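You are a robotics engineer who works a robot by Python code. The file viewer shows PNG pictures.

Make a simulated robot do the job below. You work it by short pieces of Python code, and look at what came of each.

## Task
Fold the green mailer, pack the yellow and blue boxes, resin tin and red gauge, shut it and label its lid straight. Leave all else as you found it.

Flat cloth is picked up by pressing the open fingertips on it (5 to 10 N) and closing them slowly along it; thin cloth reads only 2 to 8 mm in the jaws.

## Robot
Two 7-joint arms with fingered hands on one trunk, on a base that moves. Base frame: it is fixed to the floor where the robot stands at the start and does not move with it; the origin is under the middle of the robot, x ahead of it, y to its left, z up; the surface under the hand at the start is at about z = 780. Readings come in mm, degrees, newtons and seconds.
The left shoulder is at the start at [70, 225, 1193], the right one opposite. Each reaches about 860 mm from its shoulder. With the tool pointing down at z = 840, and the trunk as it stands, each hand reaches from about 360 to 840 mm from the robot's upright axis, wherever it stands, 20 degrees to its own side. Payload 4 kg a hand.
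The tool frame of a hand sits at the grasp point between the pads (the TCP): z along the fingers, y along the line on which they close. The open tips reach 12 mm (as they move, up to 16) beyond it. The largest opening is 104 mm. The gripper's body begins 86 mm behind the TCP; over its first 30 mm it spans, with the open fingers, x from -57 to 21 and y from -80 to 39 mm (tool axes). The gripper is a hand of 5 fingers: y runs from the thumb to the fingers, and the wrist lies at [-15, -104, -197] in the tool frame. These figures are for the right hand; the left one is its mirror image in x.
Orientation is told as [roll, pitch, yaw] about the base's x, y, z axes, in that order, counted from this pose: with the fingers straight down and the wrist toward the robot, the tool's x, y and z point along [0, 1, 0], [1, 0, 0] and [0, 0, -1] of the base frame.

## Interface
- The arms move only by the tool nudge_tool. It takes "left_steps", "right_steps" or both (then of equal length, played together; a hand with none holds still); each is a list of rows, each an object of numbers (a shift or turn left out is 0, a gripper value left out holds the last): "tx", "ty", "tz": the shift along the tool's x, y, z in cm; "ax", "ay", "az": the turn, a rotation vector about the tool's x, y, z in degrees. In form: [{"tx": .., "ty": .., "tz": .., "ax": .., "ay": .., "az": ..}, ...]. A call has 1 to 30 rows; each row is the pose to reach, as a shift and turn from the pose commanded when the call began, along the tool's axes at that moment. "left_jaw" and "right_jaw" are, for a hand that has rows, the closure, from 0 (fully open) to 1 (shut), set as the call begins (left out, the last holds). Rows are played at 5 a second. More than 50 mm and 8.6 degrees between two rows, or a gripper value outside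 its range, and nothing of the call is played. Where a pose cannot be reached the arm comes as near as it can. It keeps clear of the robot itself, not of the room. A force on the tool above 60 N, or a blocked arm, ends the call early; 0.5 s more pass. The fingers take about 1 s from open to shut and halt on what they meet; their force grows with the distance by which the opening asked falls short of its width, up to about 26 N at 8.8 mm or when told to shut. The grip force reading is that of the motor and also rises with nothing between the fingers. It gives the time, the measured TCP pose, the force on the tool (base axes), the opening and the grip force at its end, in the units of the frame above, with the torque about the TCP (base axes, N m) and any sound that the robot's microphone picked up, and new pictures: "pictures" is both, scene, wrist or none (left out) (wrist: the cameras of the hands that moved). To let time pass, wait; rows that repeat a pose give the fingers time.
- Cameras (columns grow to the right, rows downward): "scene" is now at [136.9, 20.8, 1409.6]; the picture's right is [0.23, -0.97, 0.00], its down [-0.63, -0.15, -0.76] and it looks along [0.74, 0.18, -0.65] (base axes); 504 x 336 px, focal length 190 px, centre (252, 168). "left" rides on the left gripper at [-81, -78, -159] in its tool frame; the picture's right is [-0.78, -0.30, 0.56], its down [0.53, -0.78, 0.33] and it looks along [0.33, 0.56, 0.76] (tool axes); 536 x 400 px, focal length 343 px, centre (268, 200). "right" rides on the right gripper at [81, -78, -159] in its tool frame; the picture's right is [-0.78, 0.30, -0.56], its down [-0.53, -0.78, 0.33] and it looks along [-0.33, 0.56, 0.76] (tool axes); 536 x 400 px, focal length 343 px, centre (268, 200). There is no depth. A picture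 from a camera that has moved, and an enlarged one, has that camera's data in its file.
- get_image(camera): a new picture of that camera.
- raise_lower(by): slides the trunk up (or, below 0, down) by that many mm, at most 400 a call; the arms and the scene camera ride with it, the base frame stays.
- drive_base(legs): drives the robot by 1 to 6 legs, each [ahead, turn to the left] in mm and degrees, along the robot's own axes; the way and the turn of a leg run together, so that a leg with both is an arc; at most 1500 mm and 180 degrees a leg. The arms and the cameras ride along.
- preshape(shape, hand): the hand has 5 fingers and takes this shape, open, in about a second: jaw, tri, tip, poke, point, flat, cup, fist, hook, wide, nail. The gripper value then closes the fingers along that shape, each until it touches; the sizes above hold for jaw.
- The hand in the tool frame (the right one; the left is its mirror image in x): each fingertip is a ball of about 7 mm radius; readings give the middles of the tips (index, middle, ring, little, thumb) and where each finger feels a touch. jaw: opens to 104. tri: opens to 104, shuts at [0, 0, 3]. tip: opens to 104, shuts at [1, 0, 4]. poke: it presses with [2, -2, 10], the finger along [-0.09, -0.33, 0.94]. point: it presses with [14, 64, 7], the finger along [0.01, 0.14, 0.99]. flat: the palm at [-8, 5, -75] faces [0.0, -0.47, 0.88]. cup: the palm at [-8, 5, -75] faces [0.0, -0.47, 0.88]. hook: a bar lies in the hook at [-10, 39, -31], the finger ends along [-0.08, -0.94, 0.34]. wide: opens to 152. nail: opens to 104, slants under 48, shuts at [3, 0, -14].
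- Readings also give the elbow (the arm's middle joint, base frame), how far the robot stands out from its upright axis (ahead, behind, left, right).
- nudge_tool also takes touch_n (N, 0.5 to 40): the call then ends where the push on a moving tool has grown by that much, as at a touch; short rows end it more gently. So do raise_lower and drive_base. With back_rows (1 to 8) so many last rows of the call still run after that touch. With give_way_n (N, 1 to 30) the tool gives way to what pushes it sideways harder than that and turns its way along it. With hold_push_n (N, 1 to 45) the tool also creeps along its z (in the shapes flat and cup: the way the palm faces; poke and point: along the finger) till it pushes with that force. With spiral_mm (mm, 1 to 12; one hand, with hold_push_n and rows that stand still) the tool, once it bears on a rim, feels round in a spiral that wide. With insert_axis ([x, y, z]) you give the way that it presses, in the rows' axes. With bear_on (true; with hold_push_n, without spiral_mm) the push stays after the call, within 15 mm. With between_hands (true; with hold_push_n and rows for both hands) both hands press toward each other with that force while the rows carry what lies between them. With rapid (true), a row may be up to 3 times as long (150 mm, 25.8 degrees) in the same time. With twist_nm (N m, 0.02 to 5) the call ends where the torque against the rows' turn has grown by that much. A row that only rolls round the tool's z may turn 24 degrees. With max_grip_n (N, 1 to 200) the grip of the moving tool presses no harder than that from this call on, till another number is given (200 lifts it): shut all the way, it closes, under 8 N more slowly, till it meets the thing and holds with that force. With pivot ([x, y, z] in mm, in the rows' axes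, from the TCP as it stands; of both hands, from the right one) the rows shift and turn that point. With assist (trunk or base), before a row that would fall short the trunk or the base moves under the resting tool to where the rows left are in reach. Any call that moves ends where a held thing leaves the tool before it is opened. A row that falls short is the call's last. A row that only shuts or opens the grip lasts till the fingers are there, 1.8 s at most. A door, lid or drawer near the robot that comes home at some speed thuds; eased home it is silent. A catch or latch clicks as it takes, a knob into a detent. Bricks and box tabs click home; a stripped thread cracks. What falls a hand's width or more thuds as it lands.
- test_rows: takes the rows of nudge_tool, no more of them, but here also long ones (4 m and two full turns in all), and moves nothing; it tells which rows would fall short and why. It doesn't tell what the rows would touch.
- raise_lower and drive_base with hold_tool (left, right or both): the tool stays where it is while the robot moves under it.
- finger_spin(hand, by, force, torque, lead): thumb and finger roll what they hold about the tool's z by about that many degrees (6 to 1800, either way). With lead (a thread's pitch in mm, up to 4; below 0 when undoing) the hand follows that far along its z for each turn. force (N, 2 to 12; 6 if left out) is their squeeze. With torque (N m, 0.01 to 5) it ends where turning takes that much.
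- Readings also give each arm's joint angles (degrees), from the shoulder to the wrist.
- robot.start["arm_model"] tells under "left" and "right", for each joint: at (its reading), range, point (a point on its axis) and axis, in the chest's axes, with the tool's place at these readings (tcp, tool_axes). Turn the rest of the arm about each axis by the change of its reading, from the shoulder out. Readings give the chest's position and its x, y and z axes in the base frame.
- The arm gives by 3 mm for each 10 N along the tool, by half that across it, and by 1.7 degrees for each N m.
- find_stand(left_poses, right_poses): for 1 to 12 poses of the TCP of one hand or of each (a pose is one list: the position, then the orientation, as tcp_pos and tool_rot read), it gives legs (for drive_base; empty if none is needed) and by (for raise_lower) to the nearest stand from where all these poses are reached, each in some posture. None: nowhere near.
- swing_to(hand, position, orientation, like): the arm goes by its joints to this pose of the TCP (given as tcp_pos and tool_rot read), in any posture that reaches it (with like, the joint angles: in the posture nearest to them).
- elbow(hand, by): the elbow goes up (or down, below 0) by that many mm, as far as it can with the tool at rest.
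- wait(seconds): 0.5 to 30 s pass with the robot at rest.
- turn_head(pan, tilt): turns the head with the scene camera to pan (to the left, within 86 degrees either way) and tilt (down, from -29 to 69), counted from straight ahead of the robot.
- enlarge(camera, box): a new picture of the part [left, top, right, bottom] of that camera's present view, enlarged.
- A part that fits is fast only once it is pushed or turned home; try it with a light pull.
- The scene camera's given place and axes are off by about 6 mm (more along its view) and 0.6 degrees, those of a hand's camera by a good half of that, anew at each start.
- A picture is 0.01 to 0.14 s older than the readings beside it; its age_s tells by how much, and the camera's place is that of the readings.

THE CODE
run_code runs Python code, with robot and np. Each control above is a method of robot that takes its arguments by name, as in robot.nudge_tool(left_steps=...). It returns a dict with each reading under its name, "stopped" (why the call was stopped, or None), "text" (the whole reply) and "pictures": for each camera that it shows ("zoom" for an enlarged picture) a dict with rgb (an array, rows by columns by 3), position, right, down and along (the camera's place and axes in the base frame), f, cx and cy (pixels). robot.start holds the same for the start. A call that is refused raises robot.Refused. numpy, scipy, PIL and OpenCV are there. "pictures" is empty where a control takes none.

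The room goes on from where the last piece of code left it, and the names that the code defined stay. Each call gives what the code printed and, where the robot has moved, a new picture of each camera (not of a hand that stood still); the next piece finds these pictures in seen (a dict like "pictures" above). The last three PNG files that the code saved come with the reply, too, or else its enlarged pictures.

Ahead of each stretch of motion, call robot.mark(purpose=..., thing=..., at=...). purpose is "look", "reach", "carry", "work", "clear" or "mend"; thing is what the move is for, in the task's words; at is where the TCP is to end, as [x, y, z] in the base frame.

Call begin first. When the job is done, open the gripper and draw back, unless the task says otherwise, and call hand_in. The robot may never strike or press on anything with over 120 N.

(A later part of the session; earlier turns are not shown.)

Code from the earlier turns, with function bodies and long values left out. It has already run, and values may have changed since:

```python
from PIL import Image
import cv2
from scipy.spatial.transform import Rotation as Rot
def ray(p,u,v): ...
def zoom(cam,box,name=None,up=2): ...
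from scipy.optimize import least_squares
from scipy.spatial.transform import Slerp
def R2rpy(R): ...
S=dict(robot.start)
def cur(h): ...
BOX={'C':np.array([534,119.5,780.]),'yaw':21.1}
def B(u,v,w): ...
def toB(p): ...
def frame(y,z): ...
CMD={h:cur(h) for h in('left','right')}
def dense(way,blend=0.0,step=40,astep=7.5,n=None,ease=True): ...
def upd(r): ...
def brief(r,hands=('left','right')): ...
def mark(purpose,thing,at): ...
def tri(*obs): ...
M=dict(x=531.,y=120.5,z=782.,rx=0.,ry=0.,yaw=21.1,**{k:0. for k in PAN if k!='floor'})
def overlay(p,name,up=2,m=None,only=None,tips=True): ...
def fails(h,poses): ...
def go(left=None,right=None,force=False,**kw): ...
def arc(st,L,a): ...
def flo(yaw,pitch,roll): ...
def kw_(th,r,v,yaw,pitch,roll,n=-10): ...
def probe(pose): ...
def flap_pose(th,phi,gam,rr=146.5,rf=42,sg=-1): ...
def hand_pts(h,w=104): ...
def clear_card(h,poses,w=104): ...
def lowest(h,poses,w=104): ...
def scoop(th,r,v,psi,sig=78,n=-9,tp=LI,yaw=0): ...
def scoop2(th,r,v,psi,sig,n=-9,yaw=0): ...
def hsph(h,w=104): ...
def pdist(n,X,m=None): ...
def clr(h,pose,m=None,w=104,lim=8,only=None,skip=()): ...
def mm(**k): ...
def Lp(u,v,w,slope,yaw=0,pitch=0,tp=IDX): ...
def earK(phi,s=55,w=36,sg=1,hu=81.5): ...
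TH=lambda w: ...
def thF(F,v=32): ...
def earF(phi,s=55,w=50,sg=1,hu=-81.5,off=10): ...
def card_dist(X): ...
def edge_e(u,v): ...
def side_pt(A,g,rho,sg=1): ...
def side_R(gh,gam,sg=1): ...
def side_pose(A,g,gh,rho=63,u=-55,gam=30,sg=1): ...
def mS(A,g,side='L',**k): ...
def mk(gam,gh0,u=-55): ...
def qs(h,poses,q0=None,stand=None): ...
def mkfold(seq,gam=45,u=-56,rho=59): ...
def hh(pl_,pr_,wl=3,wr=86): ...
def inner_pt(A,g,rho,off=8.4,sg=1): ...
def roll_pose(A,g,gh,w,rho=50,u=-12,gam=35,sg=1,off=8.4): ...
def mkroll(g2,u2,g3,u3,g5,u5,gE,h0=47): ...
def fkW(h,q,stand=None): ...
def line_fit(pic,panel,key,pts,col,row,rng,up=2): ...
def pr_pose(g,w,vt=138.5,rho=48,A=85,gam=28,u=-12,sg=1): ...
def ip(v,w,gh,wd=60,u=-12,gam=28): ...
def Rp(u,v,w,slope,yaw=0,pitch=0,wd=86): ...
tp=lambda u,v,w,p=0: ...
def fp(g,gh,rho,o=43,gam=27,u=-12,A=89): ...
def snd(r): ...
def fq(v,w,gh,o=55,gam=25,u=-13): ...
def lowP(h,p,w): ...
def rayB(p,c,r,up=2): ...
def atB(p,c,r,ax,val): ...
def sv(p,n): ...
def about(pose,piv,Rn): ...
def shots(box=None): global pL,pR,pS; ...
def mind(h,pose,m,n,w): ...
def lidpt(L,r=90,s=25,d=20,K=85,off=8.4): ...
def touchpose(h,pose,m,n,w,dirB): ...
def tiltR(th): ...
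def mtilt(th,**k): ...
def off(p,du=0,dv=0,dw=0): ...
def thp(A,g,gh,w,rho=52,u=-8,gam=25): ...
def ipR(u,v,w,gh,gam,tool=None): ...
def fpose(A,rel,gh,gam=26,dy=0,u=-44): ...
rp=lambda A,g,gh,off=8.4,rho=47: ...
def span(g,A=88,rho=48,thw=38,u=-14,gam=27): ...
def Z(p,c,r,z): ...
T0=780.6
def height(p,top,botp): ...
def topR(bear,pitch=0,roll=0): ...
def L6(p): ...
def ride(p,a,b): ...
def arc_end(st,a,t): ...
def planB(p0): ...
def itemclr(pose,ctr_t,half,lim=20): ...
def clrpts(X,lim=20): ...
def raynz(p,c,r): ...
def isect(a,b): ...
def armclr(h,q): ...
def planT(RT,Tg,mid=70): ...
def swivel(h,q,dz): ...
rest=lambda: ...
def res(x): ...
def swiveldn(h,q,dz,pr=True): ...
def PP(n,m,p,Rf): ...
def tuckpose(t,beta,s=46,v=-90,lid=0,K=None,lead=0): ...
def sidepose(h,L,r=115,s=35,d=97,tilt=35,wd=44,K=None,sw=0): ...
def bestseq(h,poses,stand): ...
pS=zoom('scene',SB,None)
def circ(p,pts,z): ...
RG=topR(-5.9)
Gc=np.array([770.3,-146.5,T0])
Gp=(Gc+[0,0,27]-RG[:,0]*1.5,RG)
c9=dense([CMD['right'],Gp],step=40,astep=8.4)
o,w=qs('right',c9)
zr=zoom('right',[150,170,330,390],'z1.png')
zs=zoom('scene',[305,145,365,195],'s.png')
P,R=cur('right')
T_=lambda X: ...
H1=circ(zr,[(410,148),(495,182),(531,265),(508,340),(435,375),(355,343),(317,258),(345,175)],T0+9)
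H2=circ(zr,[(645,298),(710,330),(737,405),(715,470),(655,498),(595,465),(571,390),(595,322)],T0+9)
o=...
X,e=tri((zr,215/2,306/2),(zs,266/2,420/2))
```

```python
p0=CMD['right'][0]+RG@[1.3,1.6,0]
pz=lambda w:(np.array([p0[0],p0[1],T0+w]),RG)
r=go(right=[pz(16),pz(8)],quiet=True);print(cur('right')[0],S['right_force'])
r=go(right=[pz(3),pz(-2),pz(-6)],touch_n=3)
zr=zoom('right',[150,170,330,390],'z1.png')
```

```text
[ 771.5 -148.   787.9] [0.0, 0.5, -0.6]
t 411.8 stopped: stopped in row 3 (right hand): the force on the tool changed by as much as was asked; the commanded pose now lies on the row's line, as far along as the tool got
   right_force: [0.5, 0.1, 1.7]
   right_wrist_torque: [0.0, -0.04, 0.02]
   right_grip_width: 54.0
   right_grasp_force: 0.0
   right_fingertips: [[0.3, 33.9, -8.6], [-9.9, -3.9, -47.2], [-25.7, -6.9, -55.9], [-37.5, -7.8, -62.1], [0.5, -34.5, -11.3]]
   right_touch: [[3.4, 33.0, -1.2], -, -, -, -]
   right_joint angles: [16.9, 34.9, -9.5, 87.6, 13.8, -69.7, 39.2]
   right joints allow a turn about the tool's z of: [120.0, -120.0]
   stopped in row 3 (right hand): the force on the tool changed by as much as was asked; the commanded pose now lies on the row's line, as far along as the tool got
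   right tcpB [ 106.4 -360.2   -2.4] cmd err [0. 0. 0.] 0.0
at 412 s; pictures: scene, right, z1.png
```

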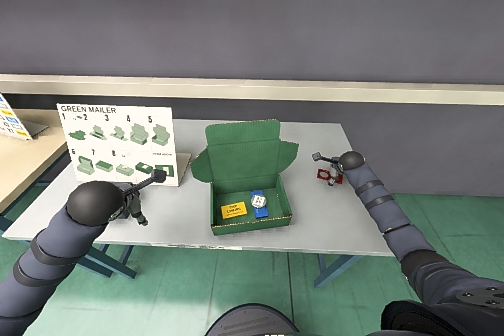

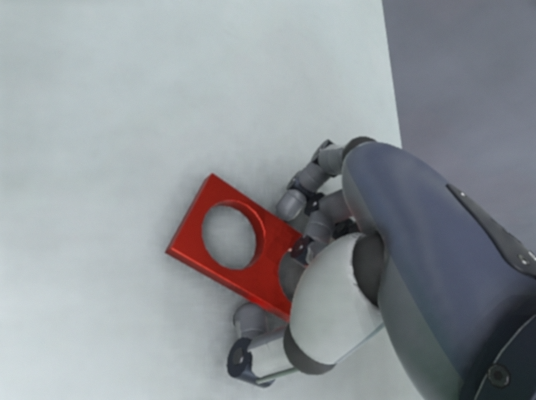

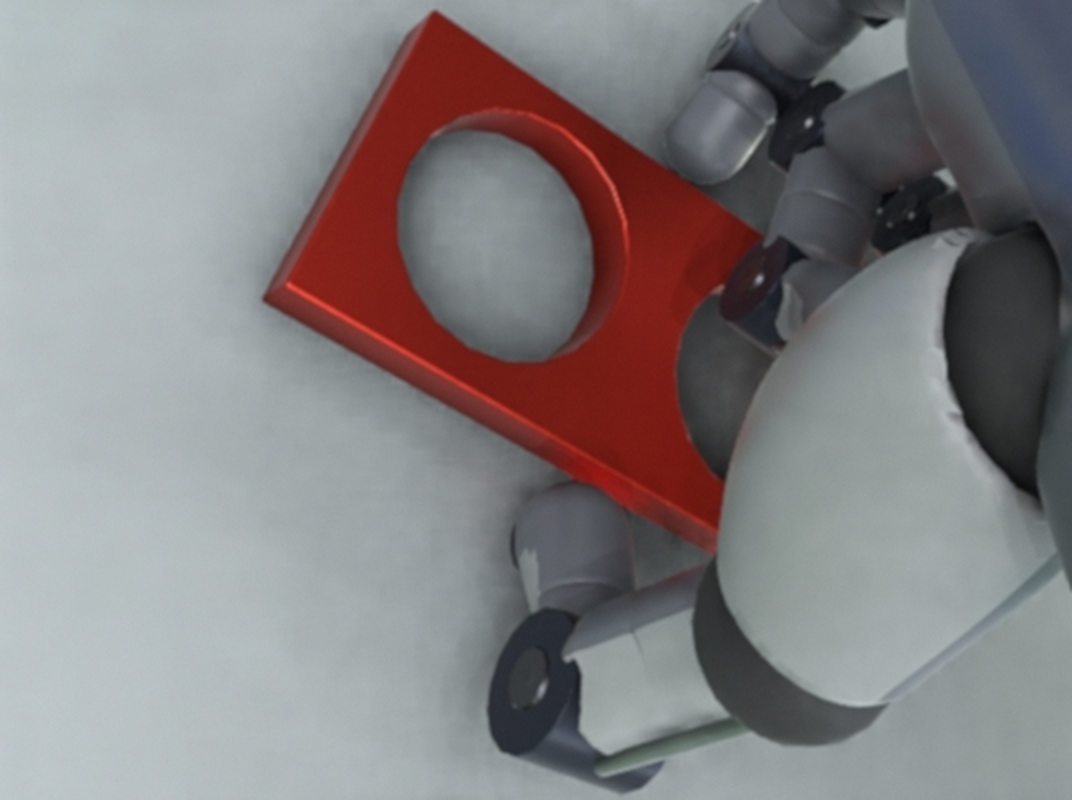

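```python
Pc=CMD['right']
r=go(right=[(Pc[0]-[0,0,2.5],Pc[1])]*2,hold_push_n=5,quiet=True);print(cur('right')[0][2]-T0,S['right_force'],S['right_fingertips'],S['right_touch'])
r=robot.nudge_tool(right_steps=[{},{},{},{}],right_jaw=1.0,max_grip_n=8,hold_push_n=5);upd(r);CMD['right']=cur('right');brief(r,['right'])
zA=zoom('right',[150,170,330,390],'z1.png')
```

```text
-2.800000000000068 [1.3, 0.8, 5.8] [[0.3, 33.9, -8.6], [-9.9, -3.9, -47.2], [-25.7, -6.9, -55.9], [-37.5, -7.8, -62.1], [-0.5, -34.2, -11.1]] [[4.3, 31.7, -1.5], None, None, None, [-4.6, -31.3, -1.8]]
t 413.9 stopped: None
   right_force: [-1.0, 0.4, 3.8]
   right_mean force: [0.28, -0.29, 2.45]
   right_wrist_torque: [-0.02, -0.02, 0.05]
   right_grip_width: 42.7
   right_grasp_force: 8.2
   right_fingertips: [[1.5, 29.0, -13.9], [-9.2, -4.4, -53.4], [-24.9, -6.9, -60.8], [-35.7, -7.8, -67.2], [0.2, -29.2, -14.9]]
   right_touch: [[2.1, 25.2, -12.3], -, -, -, [1.3, -23.5, -13.1]]
   right_joint angles: [16.6, 34.6, -9.5, 87.0, 13.4, -68.8, 39.3]
   right joints allow a turn about the tool's z of: [110.0, -110.0]
   right tcpB [ 104.6 -361.4   -7.2] cmd err [0. 0. 0.] 0.0
at 414 s; pictures: scene, right, z1.png
```

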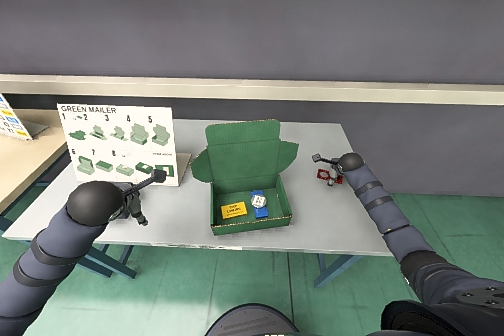

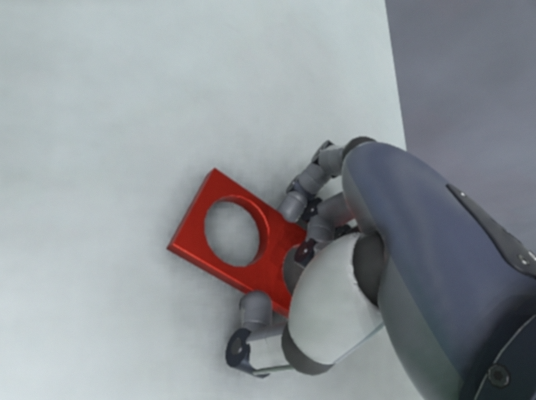

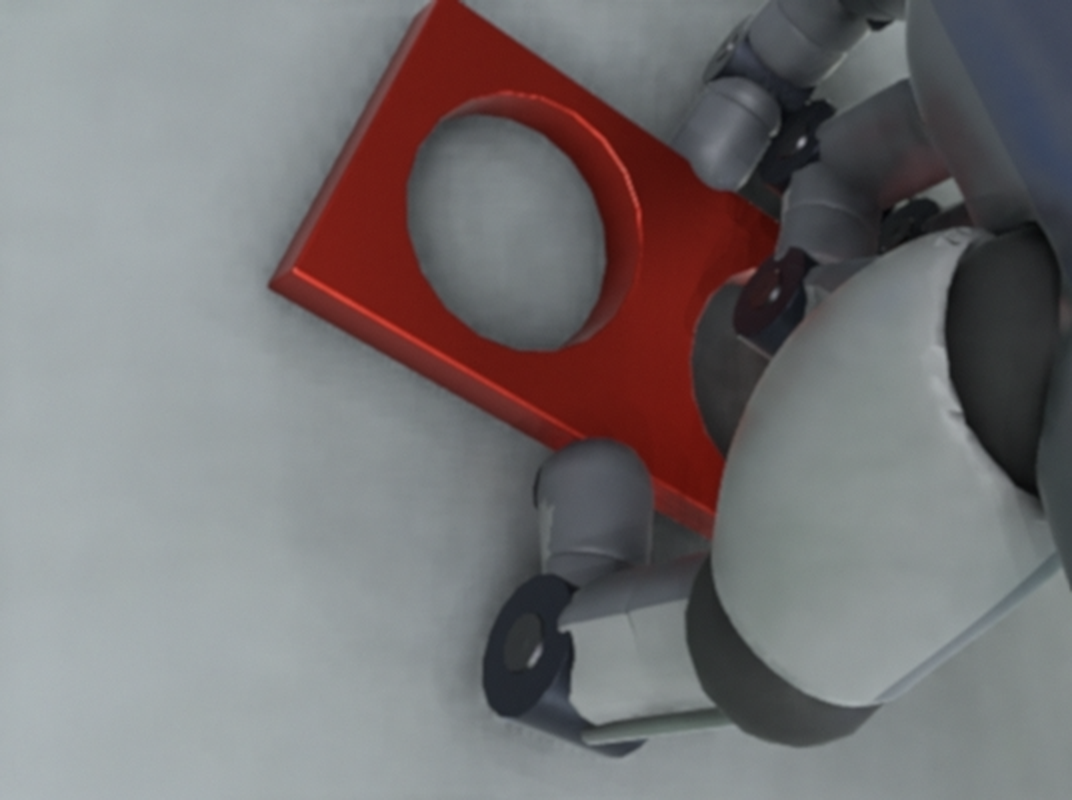

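```python
mark('carry','red gauge',B(-2,38,10))
Pc=CMD['right']
r=go(right=[(Pc[0]+[0,0,8],RG),(Pc[0]+[0,0,16],RG)])
zB=zoom('right',[150,170,330,390],None)
import time
t0=time.time();time.sleep(1.2)
zC=zoom('right',[150,170,330,390],None)
Image.fromarray(np.hstack([p['rgb'] for p in(zA,zB,zC)])).save('z1.png')
def shift(a,b):
    f=lambda p:np.float32((p['rgb'][:,:,0].astype(float)-p['rgb'][:,:,1])[:260,100:330])
    return cv2.phaseCorrelate(f(a),f(b))
print(shift(zA,zB),shift(zB,zC))
```

```text
t 414.8 stopped: None
   right_force: [-0.7, -0.1, -0.6]
   right_wrist_torque: [-0.03, 0.0, 0.01]
   right_grip_width: 42.5
   right_grasp_force: 7.6
   right_fingertips: [[1.5, 29.0, -13.9], [-9.0, -1.6, -59.1], [-25.6, -5.3, -65.8], [-37.1, -6.0, -69.6], [2.0, -29.6, -15.2]]
   right_touch: [[1.0, 25.1, -15.2], -, -, -, [2.1, -22.8, -13.1]]
   right_joint angles: [17.2, 35.1, -9.1, 88.7, 14.0, -71.7, 39.4]
   right joints allow a turn about the tool's z of: [120.0, -120.0]
   right tcpB [ 103.9 -361.2    7.4] cmd err [-0.6  0.3 -1.4] 0.4
((-0.7049843153846496, -0.7011784414014244), 0.8241037820886683) ((0.007308331558164127, -0.00790854803875618), 1.0921051430407867)
at 415 s; pictures: scene, right, z1.png
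```

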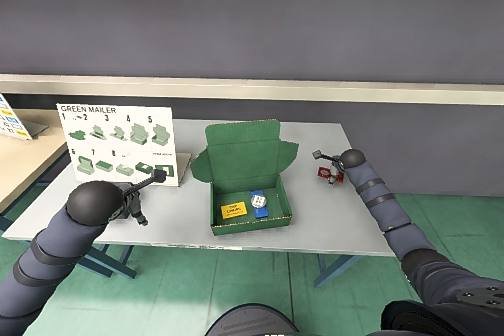

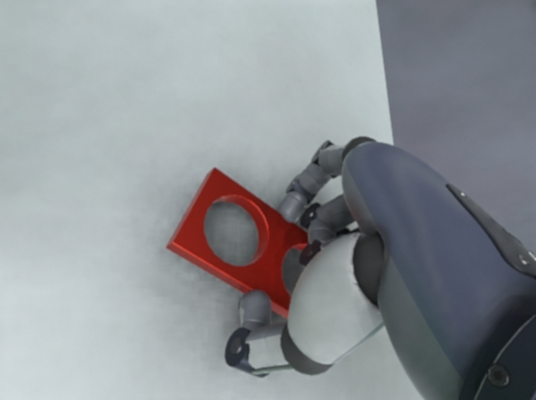

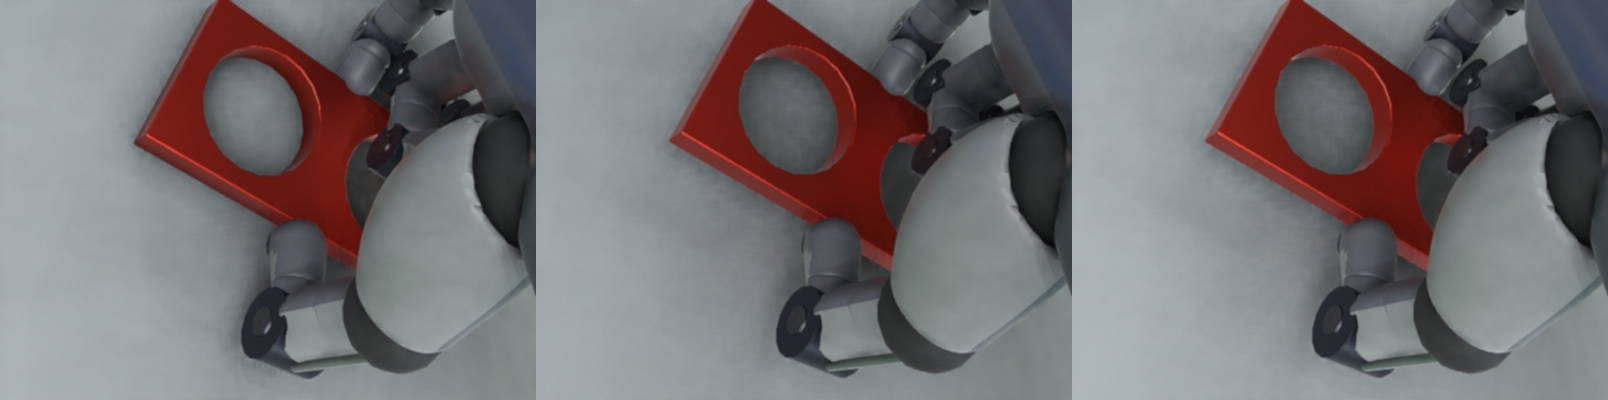

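```python
print('tin',toB(Z(pS,566,422,T0+27)),'yellow',[toB(Z(pS,c,r,T0+16)).round() for c,r in [(407,446),(506,427),(517,473),(416,495)]])
RGp=topR(BOX['yaw']+4)
wy=[CMD['right'],(B(55,-300,45),topR(3)),(B(5,-215,92),topR(15)),(B(-3,-60,96),RGp),(B(-3,41,88),RGp),(B(-3,41,45),RGp),(B(-3,41,16),RGp)]
c10=dense(wy,blend=0.7,step=38)
o,w=qs('right',c10)
gp=np.array([[x,y,z] for x in np.linspace(-50,50,11) for y in(-23.5,0,23.5) for z in(-7,-16)])
bad=[]
for p,q in zip(c10,o):
    a=clr('right',(p[0]+[0,0,17],p[1]),w=70,lim=10);b=clrpts(p[0]+gp@p[1].T,12);print(toB(p[0]).round(),q.round(),a,'|',b,hh(cur('left'),p,62,47))
print(w,fails('right',c10))
```

```text
tin [ 14.9 -38.4  27. ] yellow [array([ 17., 100.,  16.]), array([24., 13., 16.]), array([-22.,   9.,  16.]), array([-30.,  94.,  16.])]
[  94. -348.   17.] [ 15.  36.  -9.  93.  15. -73.  39.]  |  cam-cam 431
[  72. -322.   32.] [ 12.  37.  -9. 101.  16. -77.  39.]  |  cam-cam 397
[  52. -294.   48.] [ 10.  38.  -9. 109.  18. -80.  39.]  |  cam-cam 364
[  35. -266.   64.] [  9.  38. -10. 115.  19. -83.  38.]  |  cam-cam 332
[  18. -236.   80.] [  9.  38. -11. 121.  19. -87.  38.]  |  cam-cam 301
[   6. -204.   91.] [ 10.  36. -14. 125.  19. -90.  38.]  |  cam-cam 270
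[   3. -168.   93.] [ 13.  33. -19. 126.  17. -92.  38.]  |  cam-cam 237
[   1. -130.   94.] [ 16.  30. -24. 126.  14. -94.  38.]  |  cam-cam 204
[ -1. -93.  95.] [ 18.  26. -29. 125.  11. -96.  38.]  |  cam-cam 171
[ -3. -55.  95.] [ 21.  22. -34. 124.   8. -97.  39.]  |  cam-cam 138
[ -3. -18.  93.] [ 23.  17. -39. 121.   5. -99.  41.]  |  cam-cam 104
[-3. 19. 89.] [ 24.  12. -43. 117.   1. -99.  43.]  |  cam-cam 73
[-3. 39. 71.] [ 24.  10. -45. 113.  -2. -97.  44.]  |  cam-cam 68
[-3. 41. 35.] [ 21.  11. -46. 110.  -4. -91.  46.]  |  cam-cam 94
[-3. 41. 16.] [ 20.  11. -47. 108.  -4. -87.  47.]  |  cam-cam 109
0.010168067504274413 None
at 415 s; pictures: scene
```

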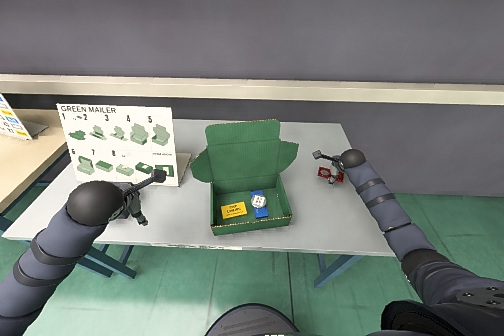

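```python
wy[-3:]=[(B(-3,42,88),RGp),(B(-3,42,45),RGp),(B(-3,42,16),RGp)]
c10=dense(wy,blend=0.7,step=36)
r=go(right=c10)
if not r['stopped']:
    r=go(right=[(B(-3,42,11),RGp),(B(-3,42,6),RGp)],touch_n=2.5)
pR1=robot.get_image(camera='right')['pictures']['right'];sv(pR1,'r.png')
```

```text
t 418.4 stopped: None
   right_force: [-0.8, 1.1, -1.0]
   right_wrist_torque: [0.01, -0.03, 0.02]
   right_grip_width: 42.2
   right_grasp_force: 7.6
   right_fingertips: [[1.5, 29.0, -13.9], [-9.0, -1.6, -59.1], [-24.7, -4.9, -65.1], [-37.1, -6.0, -69.6], [0.5, -28.2, -14.4]]
   right_touch: [[0.2, 24.0, -13.1], -, -, -, [0.6, -24.1, -13.8]]
   right_joint angles: [22.1, 12.3, -49.7, 107.2, -2.5, -87.6, 49.3]
   right joints allow a turn about the tool's z of: [50.0, -230.0]
   right tcpB [-2.1 44.2 14.9] cmd err [ 0.9  2.2 -1.1] 0.4
t 419.5 stopped: stopped in row 2 (right hand): the force on the tool changed by as much as was asked; the commanded pose now lies on the row's line, as far along as the tool got
   right_force: [-0.3, 0.0, 1.0]
   right_wrist_torque: [-0.01, -0.01, 0.01]
   right_grip_width: 42.7
   right_grasp_force: 7.7
   right_fingertips: [[1.5, 29.0, -13.9], [-9.0, -1.6, -59.1], [-24.7, -4.9, -65.1], [-37.1, -6.0, -69.6], [0.7, -29.1, -14.6]]
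   right_touch: [[1.3, 24.8, -13.1], -, -, -, [1.1, -22.5, -14.2]]
   right_joint angles: [21.7, 12.4, -49.7, 106.5, -2.8, -86.5, 49.4]
   right joints allow a turn about the tool's z of: [50.0, -230.0]
   stopped in row 2 (right hand): the force on the tool changed by as much as was asked; the commanded pose now lies on the row's line, as far along as the tool got
   right tcpB [-3.6 42.9 10.4] cmd err [0. 0. 0.] 0.0
at 419 s; pictures: scene, right, r.png
```

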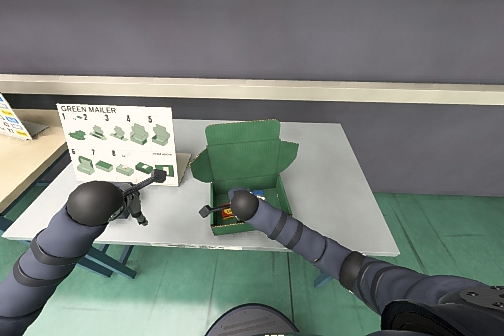

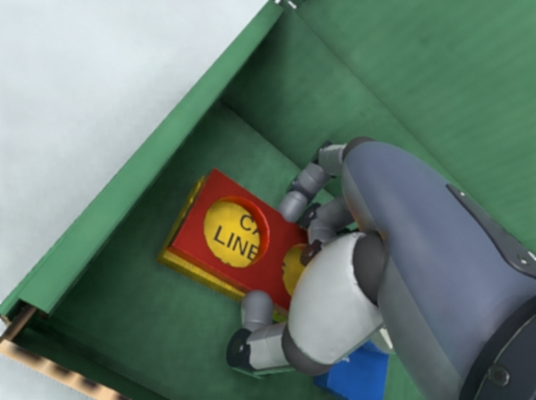

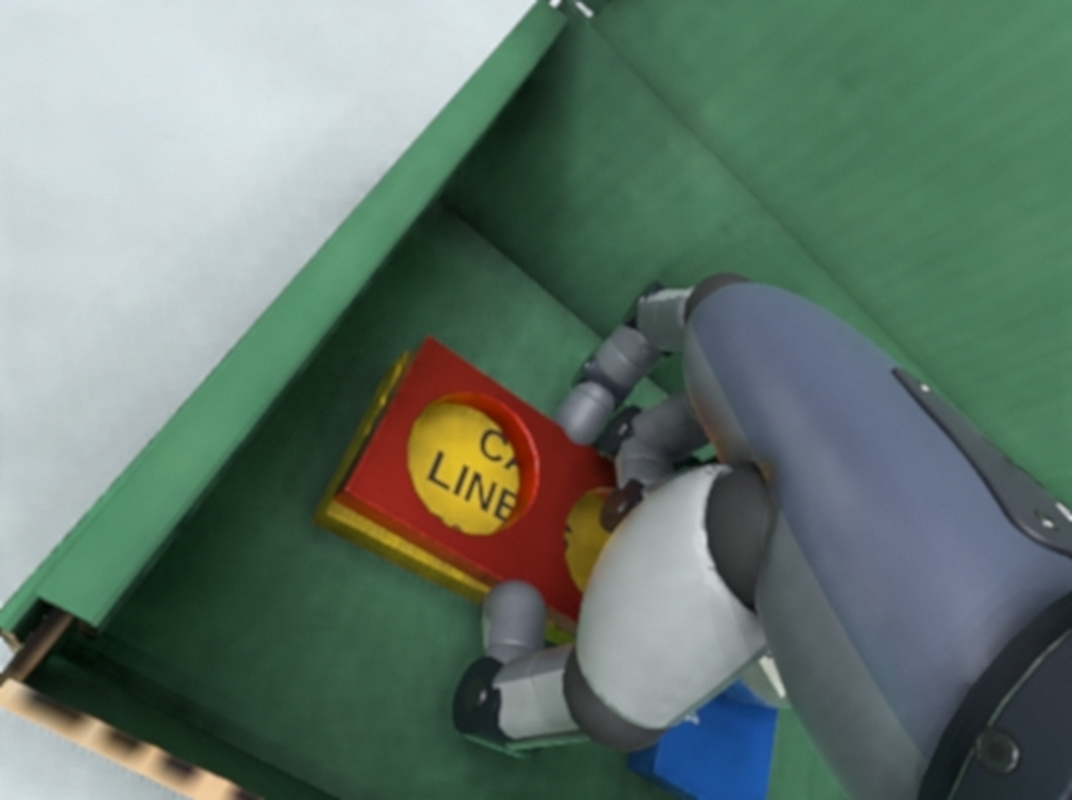

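```python
beta=35
def tp(t,lead=0,s=50,v=-89): return tuckpose(t,beta,s=s,v=v,lead=lead)
P0=tp(0);Ppre=(P0[0]-P0[1][:,2]*48,P0[1])
Rout=(B(-8,20,112),RGp)
def mixR(a,b,t): return Slerp([0,1],Rot.from_matrix([a,b]))(t).as_matrix()
wR=[Rout,(B(0,-100,225),mixR(RGp,P0[1],0.5)),(B(65,-175,325),P0[1]),Ppre,P0]
cR=dense(wR,blend=0.6,step=45)
Lh=PP('F',M,[-158.5+17,28,0],frame([0,0,1],[1,0,0]))
print(toB(Lh[0]),np.round(R2rpy(Lh[1])))
Lpre=(Lh[0]-Lh[1][:,2]*48,Lh[1])
wL=[cur('left'),(B(-75,150,135),mixR(cur('left')[1],Lh[1],0.7)),(Lpre[0]+[0,0,5],Lh[1]),Lh]
cL=dense(wL,blend=0.6,step=45,n=len(cR))
q0=qs('right',[Rout])[0][-1]
oR,w1=qs('right',cR,q0);oL,w2=qs('left',cL)
for a,b,qa,qb in zip(cR,cL,oR,oL): print(toB(a[0]).round(),qa.round(),clr('right',a,w=44,lim=15),'|',toB(b[0]).round(),qb.round(),clr('left',b,w=44,lim=12),hh(b,a,44,44))
print(w1,w2)
ts=np.linspace(0,104,15);tw=[tp(t,lead=min(t*0.5,14)) for t in ts]
o,w=qs('right',tw,oR[-1])
for t,p,q in zip(ts,tw,o): print(round(t),toB(p[0]).round(),q.round(),clr('right',p,mm(tuck=t),w=3,lim=15,skip=('tuck',)),hh(Lh,p,3,3),'elb/wr',armclr('right',q))
print(w)
```

```text
[-87.8  28.   61.4] [ 0. -6. 23.]
[ -7.   4. 127.] [  27.   15.  -39.  123.    8. -103.   44.]  | [-53. 290. 148.] [  28.   42.  -37.  136.   18. -113.   72.]  cam-cam 66
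[ -5. -28. 157.] [  26.   18.  -29.  127.   18. -103.   44.]  | [-58. 257. 145.] [  32.   40.  -44.  137.   17. -113.   74.]  cam-cam 90
[ -3. -60. 187.] [  25.   21.  -17.  129.   29. -102.   43.]  | [-63. 224. 142.] [  35.   37.  -51.  137.   15. -113.   75.]  cam-cam 127
[  1. -91. 217.] [  24.   22.   -6.  129.   41. -103.   42.]  | [-68. 191. 139.] [  37.   34.  -57.  137.   13. -113.   76.]  cam-cam 169
[  13. -115.  245.] [  26.   23.    2.  126.   49. -103.   41.]  | [-74. 158. 135.] [  40.   30.  -62.  136.   11. -113.   76.]  cam-T 194
[  30. -135.  272.] [  29.   22.    8.  120.   56. -103.   41.]  | [-79. 124. 131.] [  43.   26.  -68.  134.   10. -113.   78.]  cam-T 201
[  48. -155.  298.] [  32.   22.   13.  114.   61. -103.   41.]  | [-84.  92. 125.] [  46.   22.  -74.  132.   10. -113.   81.]  cam-T 215
[  67. -166.  319.] [  36.   22.   16.  108.   63. -102.   42.]  | [-88.  59. 119.] [  47.   17.  -78.  128.    8. -113.   81.]  cam-T 231
[  93. -142.  317.] [ 38.  19.  12. 104.  60. -99.  41.]  | [-91.  34. 106.] [  46.   13.  -80.  125.    6. -111.   82.]  I2-T 233
[ 105. -107.  299.] [ 37.  16.   8. 104.  56. -95.  41.]  | [-89.  28.  78.] [  45.   14.  -83.  122.    4. -107.   83.]  I2-T 220
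[104. -89. 287.] [ 35.  14.   6. 105.  54. -93.  42.]  | [-88.  28.  61.] [  44.   14.  -84.  120.    2. -104.   84.]  I2-T 212
0.05434709757236142 0.12535040249382065
0 [104. -89. 287.] [ 35.  14.   6. 105.  54. -93.  42.]  I2-T 224 elb/wr 138 F
7 [ 98. -89. 287.] [ 30.  13.   8. 110.  55. -85.  34.]  I2-T 219 elb/wr 140 F
15 [ 91. -89. 286.] [ 24.  11.  11. 114.  56. -77.  24.]  I2-T 214 elb/wr 142 F
22 [ 85. -89. 284.] [ 18.   9.  12. 116.  60. -68.  12.]  cam-cam 196 elb/wr 143 F
30 [ 79. -89. 282.] [ 14.   7.  14. 117.  67. -60.  -2.]  cam-cam 165 elb/wr 141 F
37 [ 73. -89. 279.] [ 11.   6.  14. 116.  74. -56. -14.]  cam-cam 142 elb/wr 137 F
45 [ 68. -89. 275.] [  8.   4.  15. 115.  83. -53. -27.]  cam-cam 122 elb/wr 130 F
52 [ 63. -89. 271.] [  7.   2.  16. 112.  92. -53. -42.]  cam-cam 106 elb/wr 120 F
59 [ 59. -89. 266.] [  6.  -0.  18. 109. 100. -56. -56.]  cam-cam 94 elb/wr 108 F
67 [ 56. -89. 260.] [  7.  -2.  20. 105. 107. -60. -68.]  cam-cam 89 elb/wr 94 F
74 [ 53. -89. 254.] [  8.  -4.  21. 101. 113. -66. -79.]  cam-cam 92 elb/wr 82 F
82 [ 51. -89. 248.] [ 10.  -5.  23.  96. 117. -72. -89.]  cam-cam 102 elb/wr 71 oR
89 [ 50. -89. 242.] [ 12.  -6.  24.  90. 121. -79. -98.]  cam-cam 117 elb/wr 61 F
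97 [ 50. -89. 235.] [  14.   -5.   25.   84.  124.  -86. -106.]  cam-cam 136 elb/wr 53 oR
104 [ 51. -89. 229.] [  17.   -5.   25.   77.  126.  -93. -114.]  cam-cam 158 elb/wr 47 F
0.09169844147956936
at 419 s; pictures: none, as the robot has not moved
```

```python
mark('clear','red gauge',Rout[0])
p0=CMD['right']
r=go(right=[(p0[0]+[0,0,1.5],p0[1])],rj=1-57/104,quiet=True);print(S['right_grip_width'],S['right_force'])
c=dense([CMD['right'],(B(-3,42,70),RGp),Rout],blend=0.5,step=40)
r=go(right=c,rj=1-76/104,quiet=True);print(r['stopped'],toB(cur('right')[0]))
pR1=robot.get_image(camera='right')['pictures']['right'];sv(pR1,'r.png')
if not r['stopped']:
    mark('reach','tuck flap of the green mailer',P0[0])
    r=robot.preshape(shape='tri',hand='right');upd(r)
    print(fails('right',cR),fails('left',cL))
```

```text
45.9 [0.1, -0.3, -0.9]
None [ -8.7  21.2 110.3]
None None
at 423 s; pictures: scene, right, r.png
```

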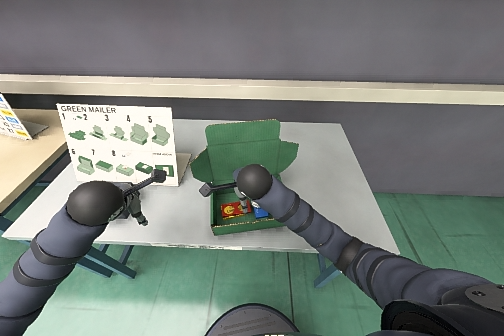

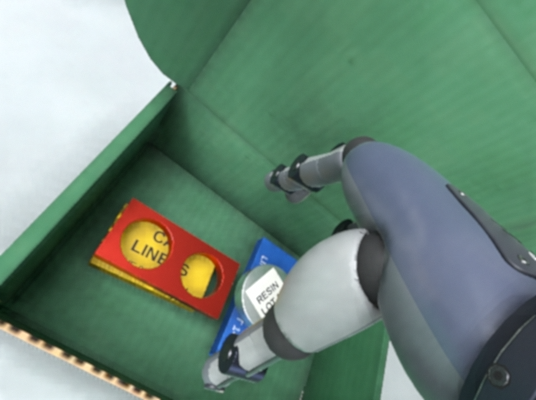

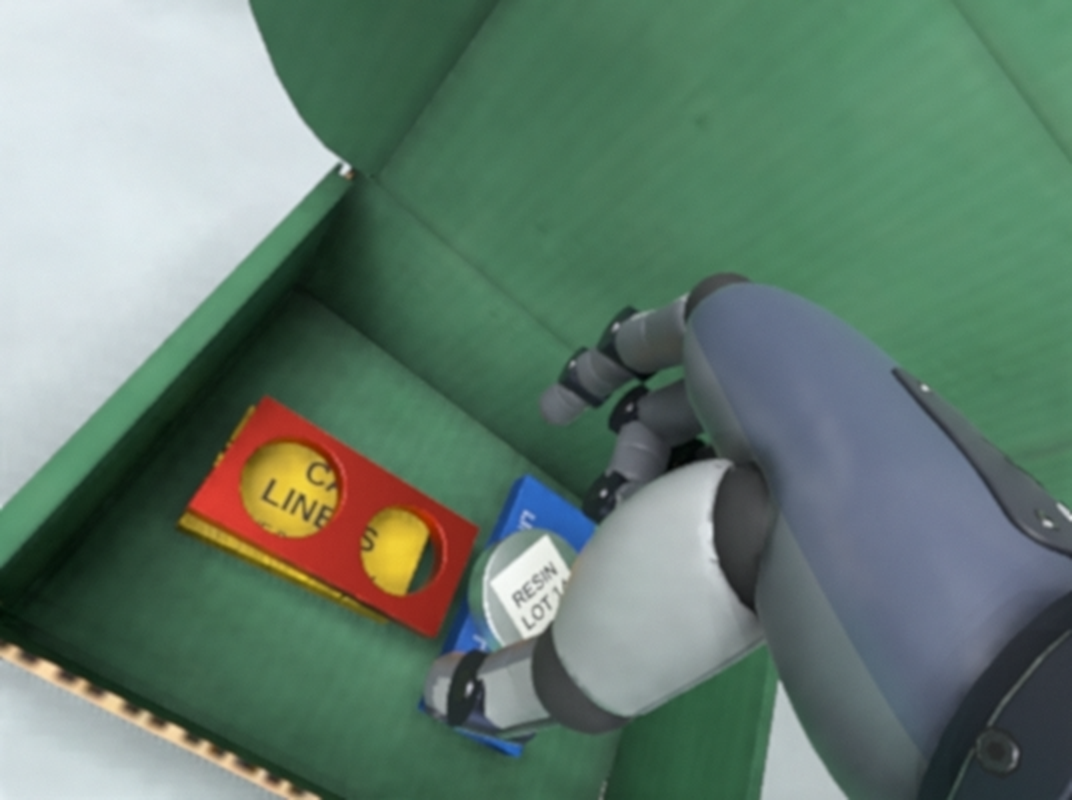

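```python
r=go(left=cL,right=cR,lj=1-42/104,rj=1-44/104)
shots();overlay(pS,'s.png')
```

```text
t 425.8 stopped: None
   left_force: [0.2, 0.3, -0.4]
   left_wrist_torque: [-0.01, 0.0, 0.03]
   left_grip_width: 42.6
   left_grasp_force: 0.1
   left_fingertips: [[-6.0, 27.9, 4.2], [11.0, 27.7, 3.8], [27.9, 28.6, 0.3], [43.5, 31.1, -12.3], [0.0, -29.8, 3.3]]
   left_joint angles: [29.4, 11.7, -71.9, 120.2, -9.1, -103.3, 68.2]
   right_force: [-0.4, -0.3, 0.1]
   right_wrist_torque: [-0.01, 0.0, 0.01]
   right_grip_width: 43.2
   right_grasp_force: 0.0
   right_fingertips: [[7.3, 28.9, 3.9], [-9.2, 29.1, 4.1], [-25.3, -6.5, -54.2], [-36.4, -8.3, -61.8], [-0.2, -29.9, 3.7]]
   right_joint angles: [34.9, 19.7, 1.3, 104.6, 58.7, -87.4, 45.2]
   left joints allow a turn about the tool's z of: [270.0, -30.0]
   right joints allow a turn about the tool's z of: [160.0, -140.0]
   left tcpB [-87.9  27.3  62.3] cmd err [-0.1 -0.7  0.9] 0.2
   right tcpB [104.5 -88.2 285.5] cmd err [ 0.3  0.8 -1.2] 0.2
at 426 s; pictures: scene, right, left, r.png, l.png, s.png
```

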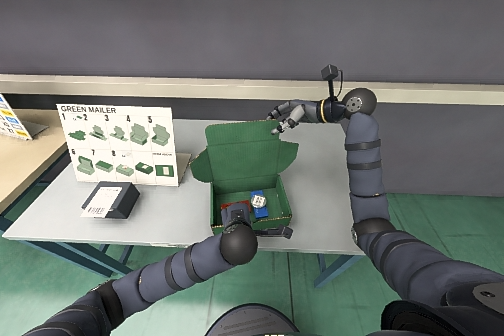

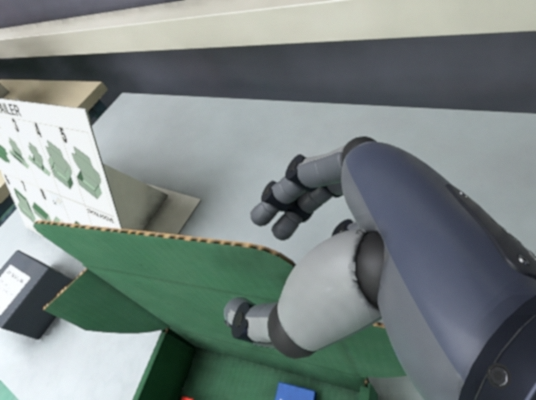

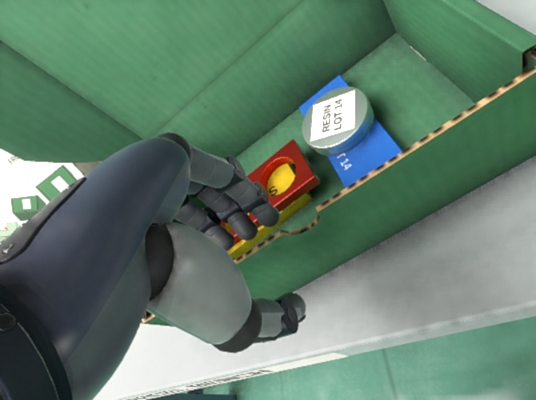

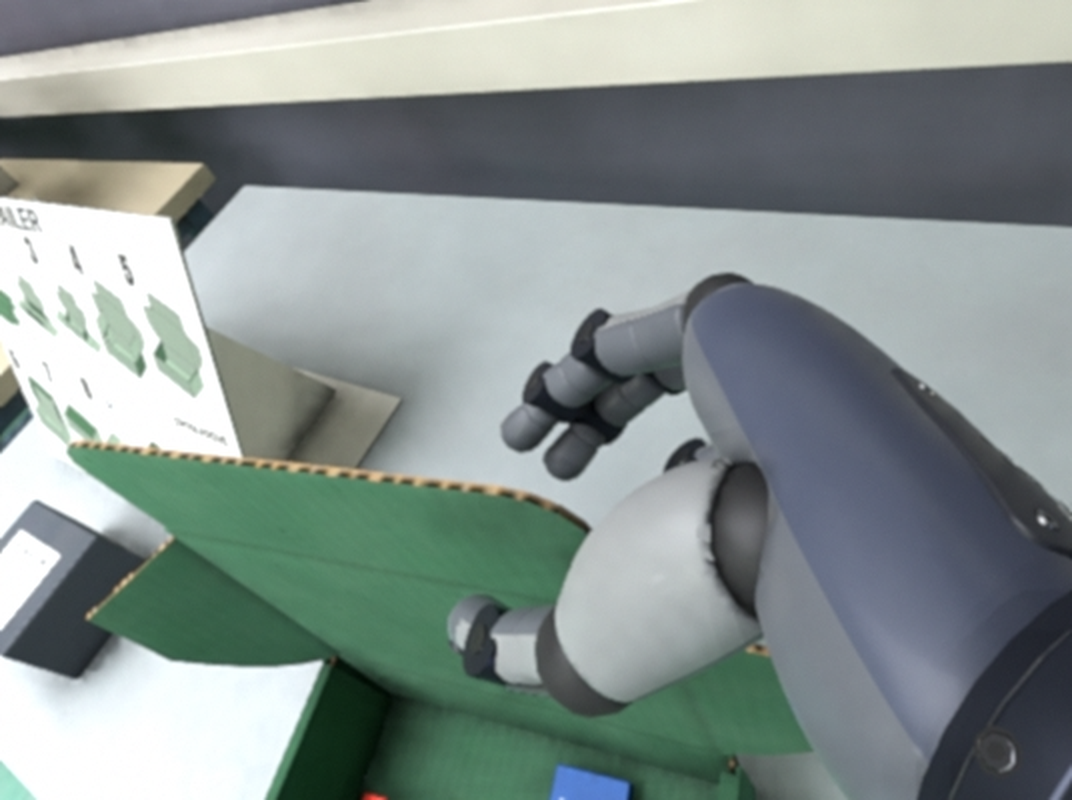

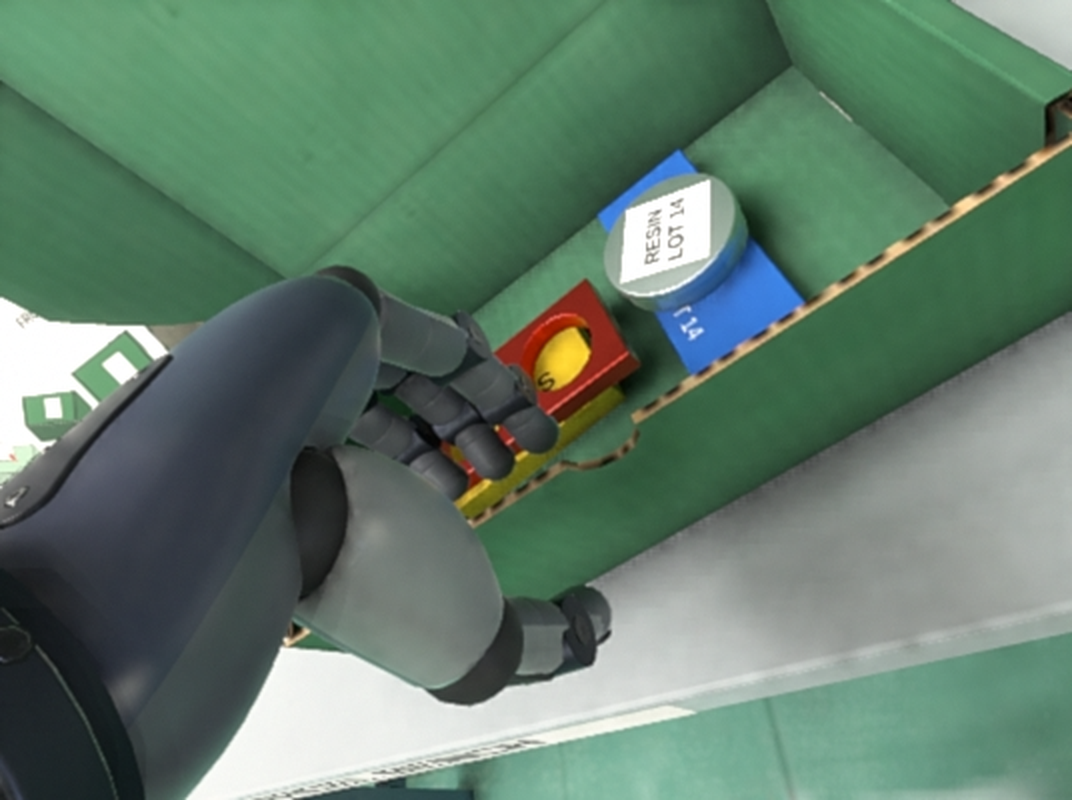

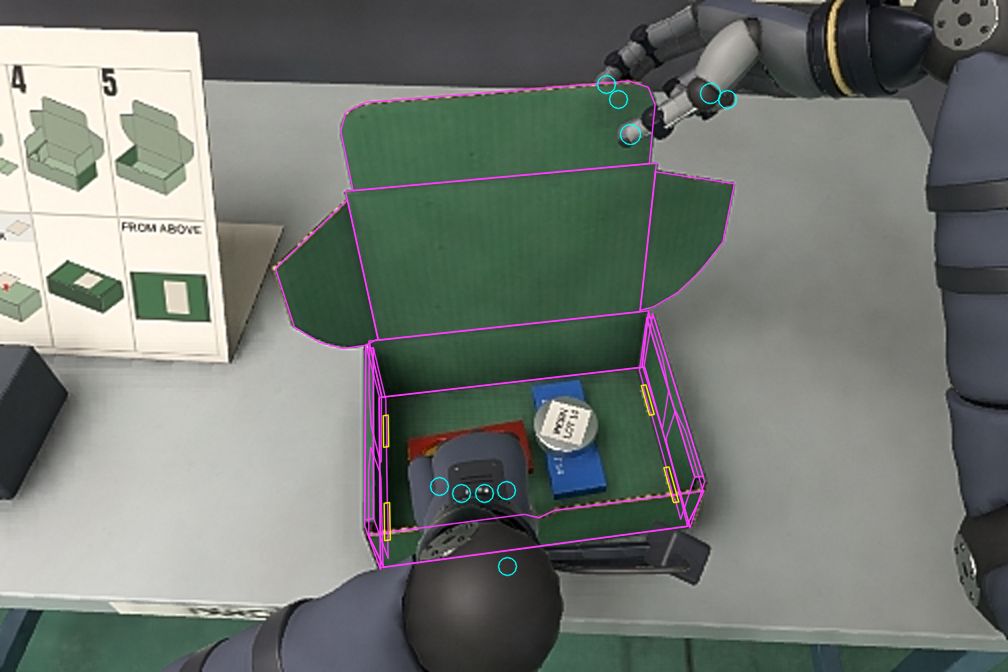

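```python
r=go(left=[CMD['left']]*2,right=[CMD['right']]*2,lj=1.0,rj=1.0,max_grip_n=24)
print(fails('right',tw))
mark('work','tuck flap of the green mailer',tw[-1][0])
ts=np.linspace(0,104,19)[1:];tw=[tp(t,lead=min(t*0.5,14)) for t in ts]
if S['right_grip_width']<6 and S['left_grip_width']<6:
    r=go(right=tw[:8]);print(S['left_force'],S['left_wrist_torque'])
shots();overlay(pS,'s.png',m=mm(tuck=ts[7]))
```

```text
t 428.9 stopped: None
   left_force: [0.5, -1.5, 0.5]
   left_mean force: [-0.03, 0.21, 0.14]
   left_wrist_torque: [0.01, 0.01, -0.05]
   left_grip_width: 0.1
   left_grasp_force: 23.9
   left_fingertips: [[-10.4, 2.7, 4.4], [10.2, 3.5, 3.2], [27.6, 4.4, -1.2], [42.2, 3.9, -11.7], [-2.8, -8.0, 2.7]]
   left_touch: [[-10.2, -0.5, 3.1], [11.6, -0.7, 2.5], [27.1, -1.3, -0.8], [42.1, -1.0, -12.1], [-1.8, -3.6, 3.1]]
   left_joint angles: [29.4, 11.7, -71.9, 120.2, -9.1, -103.3, 68.3]
   right_force: [0.2, 0.3, -0.2]
   right_mean force: [-0.13, -0.02, 0.03]
   right_wrist_torque: [0.01, 0.02, 0.01]
   right_grip_width: 0.0
   right_grasp_force: 24.2
   right_fingertips: [[9.8, 4.9, 3.5], [-7.7, 5.5, 4.2], [-24.8, -5.9, -63.9], [-34.8, -5.0, -69.1], [1.0, -5.6, 3.4]]
   right_touch: [[10.2, 0.6, 2.6], [-8.1, 1.0, 4.3], -, -, [1.6, -2.4, 3.2]]
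   right_joint angles: [34.9, 19.7, 1.3, 104.6, 58.7, -87.4, 45.2]
   left joints allow a turn about the tool's z of: [270.0, -30.0]
   right joints allow a turn about the tool's z of: [160.0, -140.0]
   left tcpB [-87.8  27.2  62.2] cmd err [ 0.  -0.8  0.8] 0.2
   right tcpB [106.2 -88.7 285.8] cmd err [ 2.   0.3 -0.9] 0.1
None
Traceback (most recent call last):
  File "code276", line 6, in <module>
    r=go(right=tw[:8]);print(S['left_force'],S['left_wrist_torque'])
  File "code22", line 13, in go
    r=_go(left=left,right=right,**kw)
  File "code11", line 23, in go
    r=robot.nudge_tool(**a,**kw);upd(r)
Refused: row 1 steps farther than a row can; nothing moved
at 429 s; pictures: scene, right, left
```

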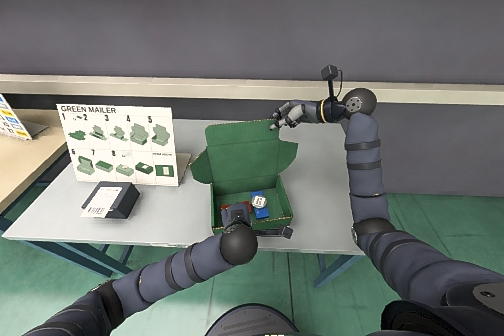

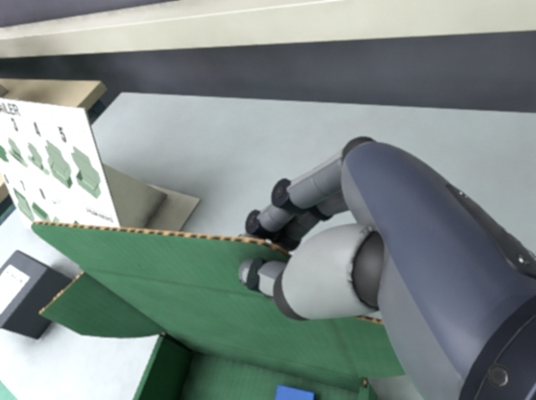

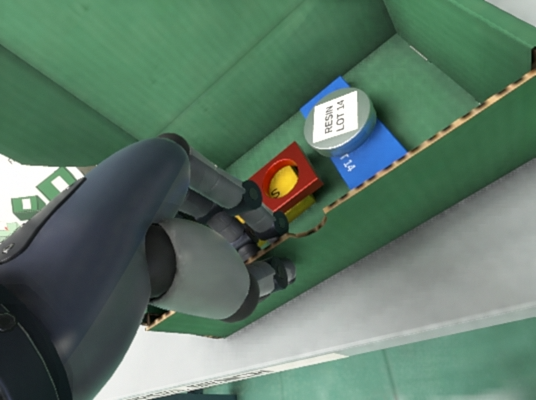

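```python
ts=np.r_[np.arange(4,29,5),np.linspace(35,104,11)];tw=[tp(t,lead=min(t*0.4,10)) for t in ts]
print(ts.round())
r=go(right=tw[:7]);print(S['left_force'],S['left_wrist_torque'])
shots();overlay(pS,'s.png',m=mm(tuck=ts[6]))
```

```text
[  4.   9.  14.  19.  24.  35.  42.  49.  56.  63.  70.  76.  83.  90.  97. 104.]
Traceback (most recent call last):
  File "code277", line 3, in <module>
    r=go(right=tw[:7]);print(S['left_force'],S['left_wrist_torque'])
  File "code22", line 13, in go
    r=_go(left=left,right=right,**kw)
  File "code11", line 23, in go
    r=robot.nudge_tool(**a,**kw);upd(r)
Refused: row 6 steps farther than a row can; nothing moved
at 429 s; pictures: scene
```

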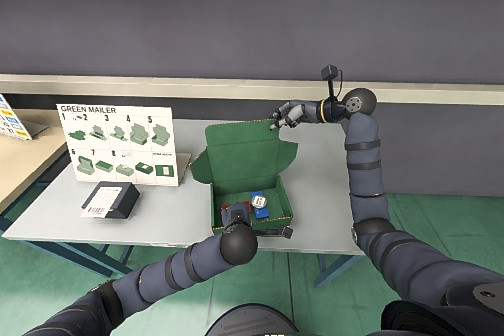

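```python
ts=np.r_[4,9,14,19,24,np.linspace(30.5,104,12)];tw=[tp(t,lead=min(t*0.4,10)) for t in ts]
print(ts.round())
r=go(right=tw[:8]);print(S['left_force'],S['left_wrist_torque'])
shots();overlay(pS,'s.png',m=mm(tuck=ts[7]))
```

```text
[  4.   9.  14.  19.  24.  30.  37.  44.  51.  57.  64.  71.  77.  84.  91.  97. 104.]
t 431.1 stopped: None
   right_force: [-1.7, -0.4, 6.2]
   right_wrist_torque: [-0.08, 0.24, -0.01]
   right_grip_width: 0.0
   right_grasp_force: 23.9
   right_fingertips: [[14.5, 9.9, 4.5], [-9.7, 1.0, 3.0], [-25.0, -5.7, -64.7], [-37.3, -6.1, -71.2], [7.5, -5.3, 2.4]]
   right_touch: [[15.7, 7.1, 3.2], [-8.5, -2.5, 0.7], -, -, [5.9, -1.2, 4.6]]
   right_joint angles: [7.8, 12.8, 9.7, 116.4, 80.1, -47.1, -16.3]
   right joints allow a turn about the tool's z of: [100.0, -180.0]
   right tcpB [ 67.7 -90.7 277.1] cmd err [-0.9 -1.7  1.6] 0.1
[2.3, -2.1, -0.6] [0.01, 0.01, -0.08]
at 431 s; pictures: scene, right, r.png, l.png, s.png
```

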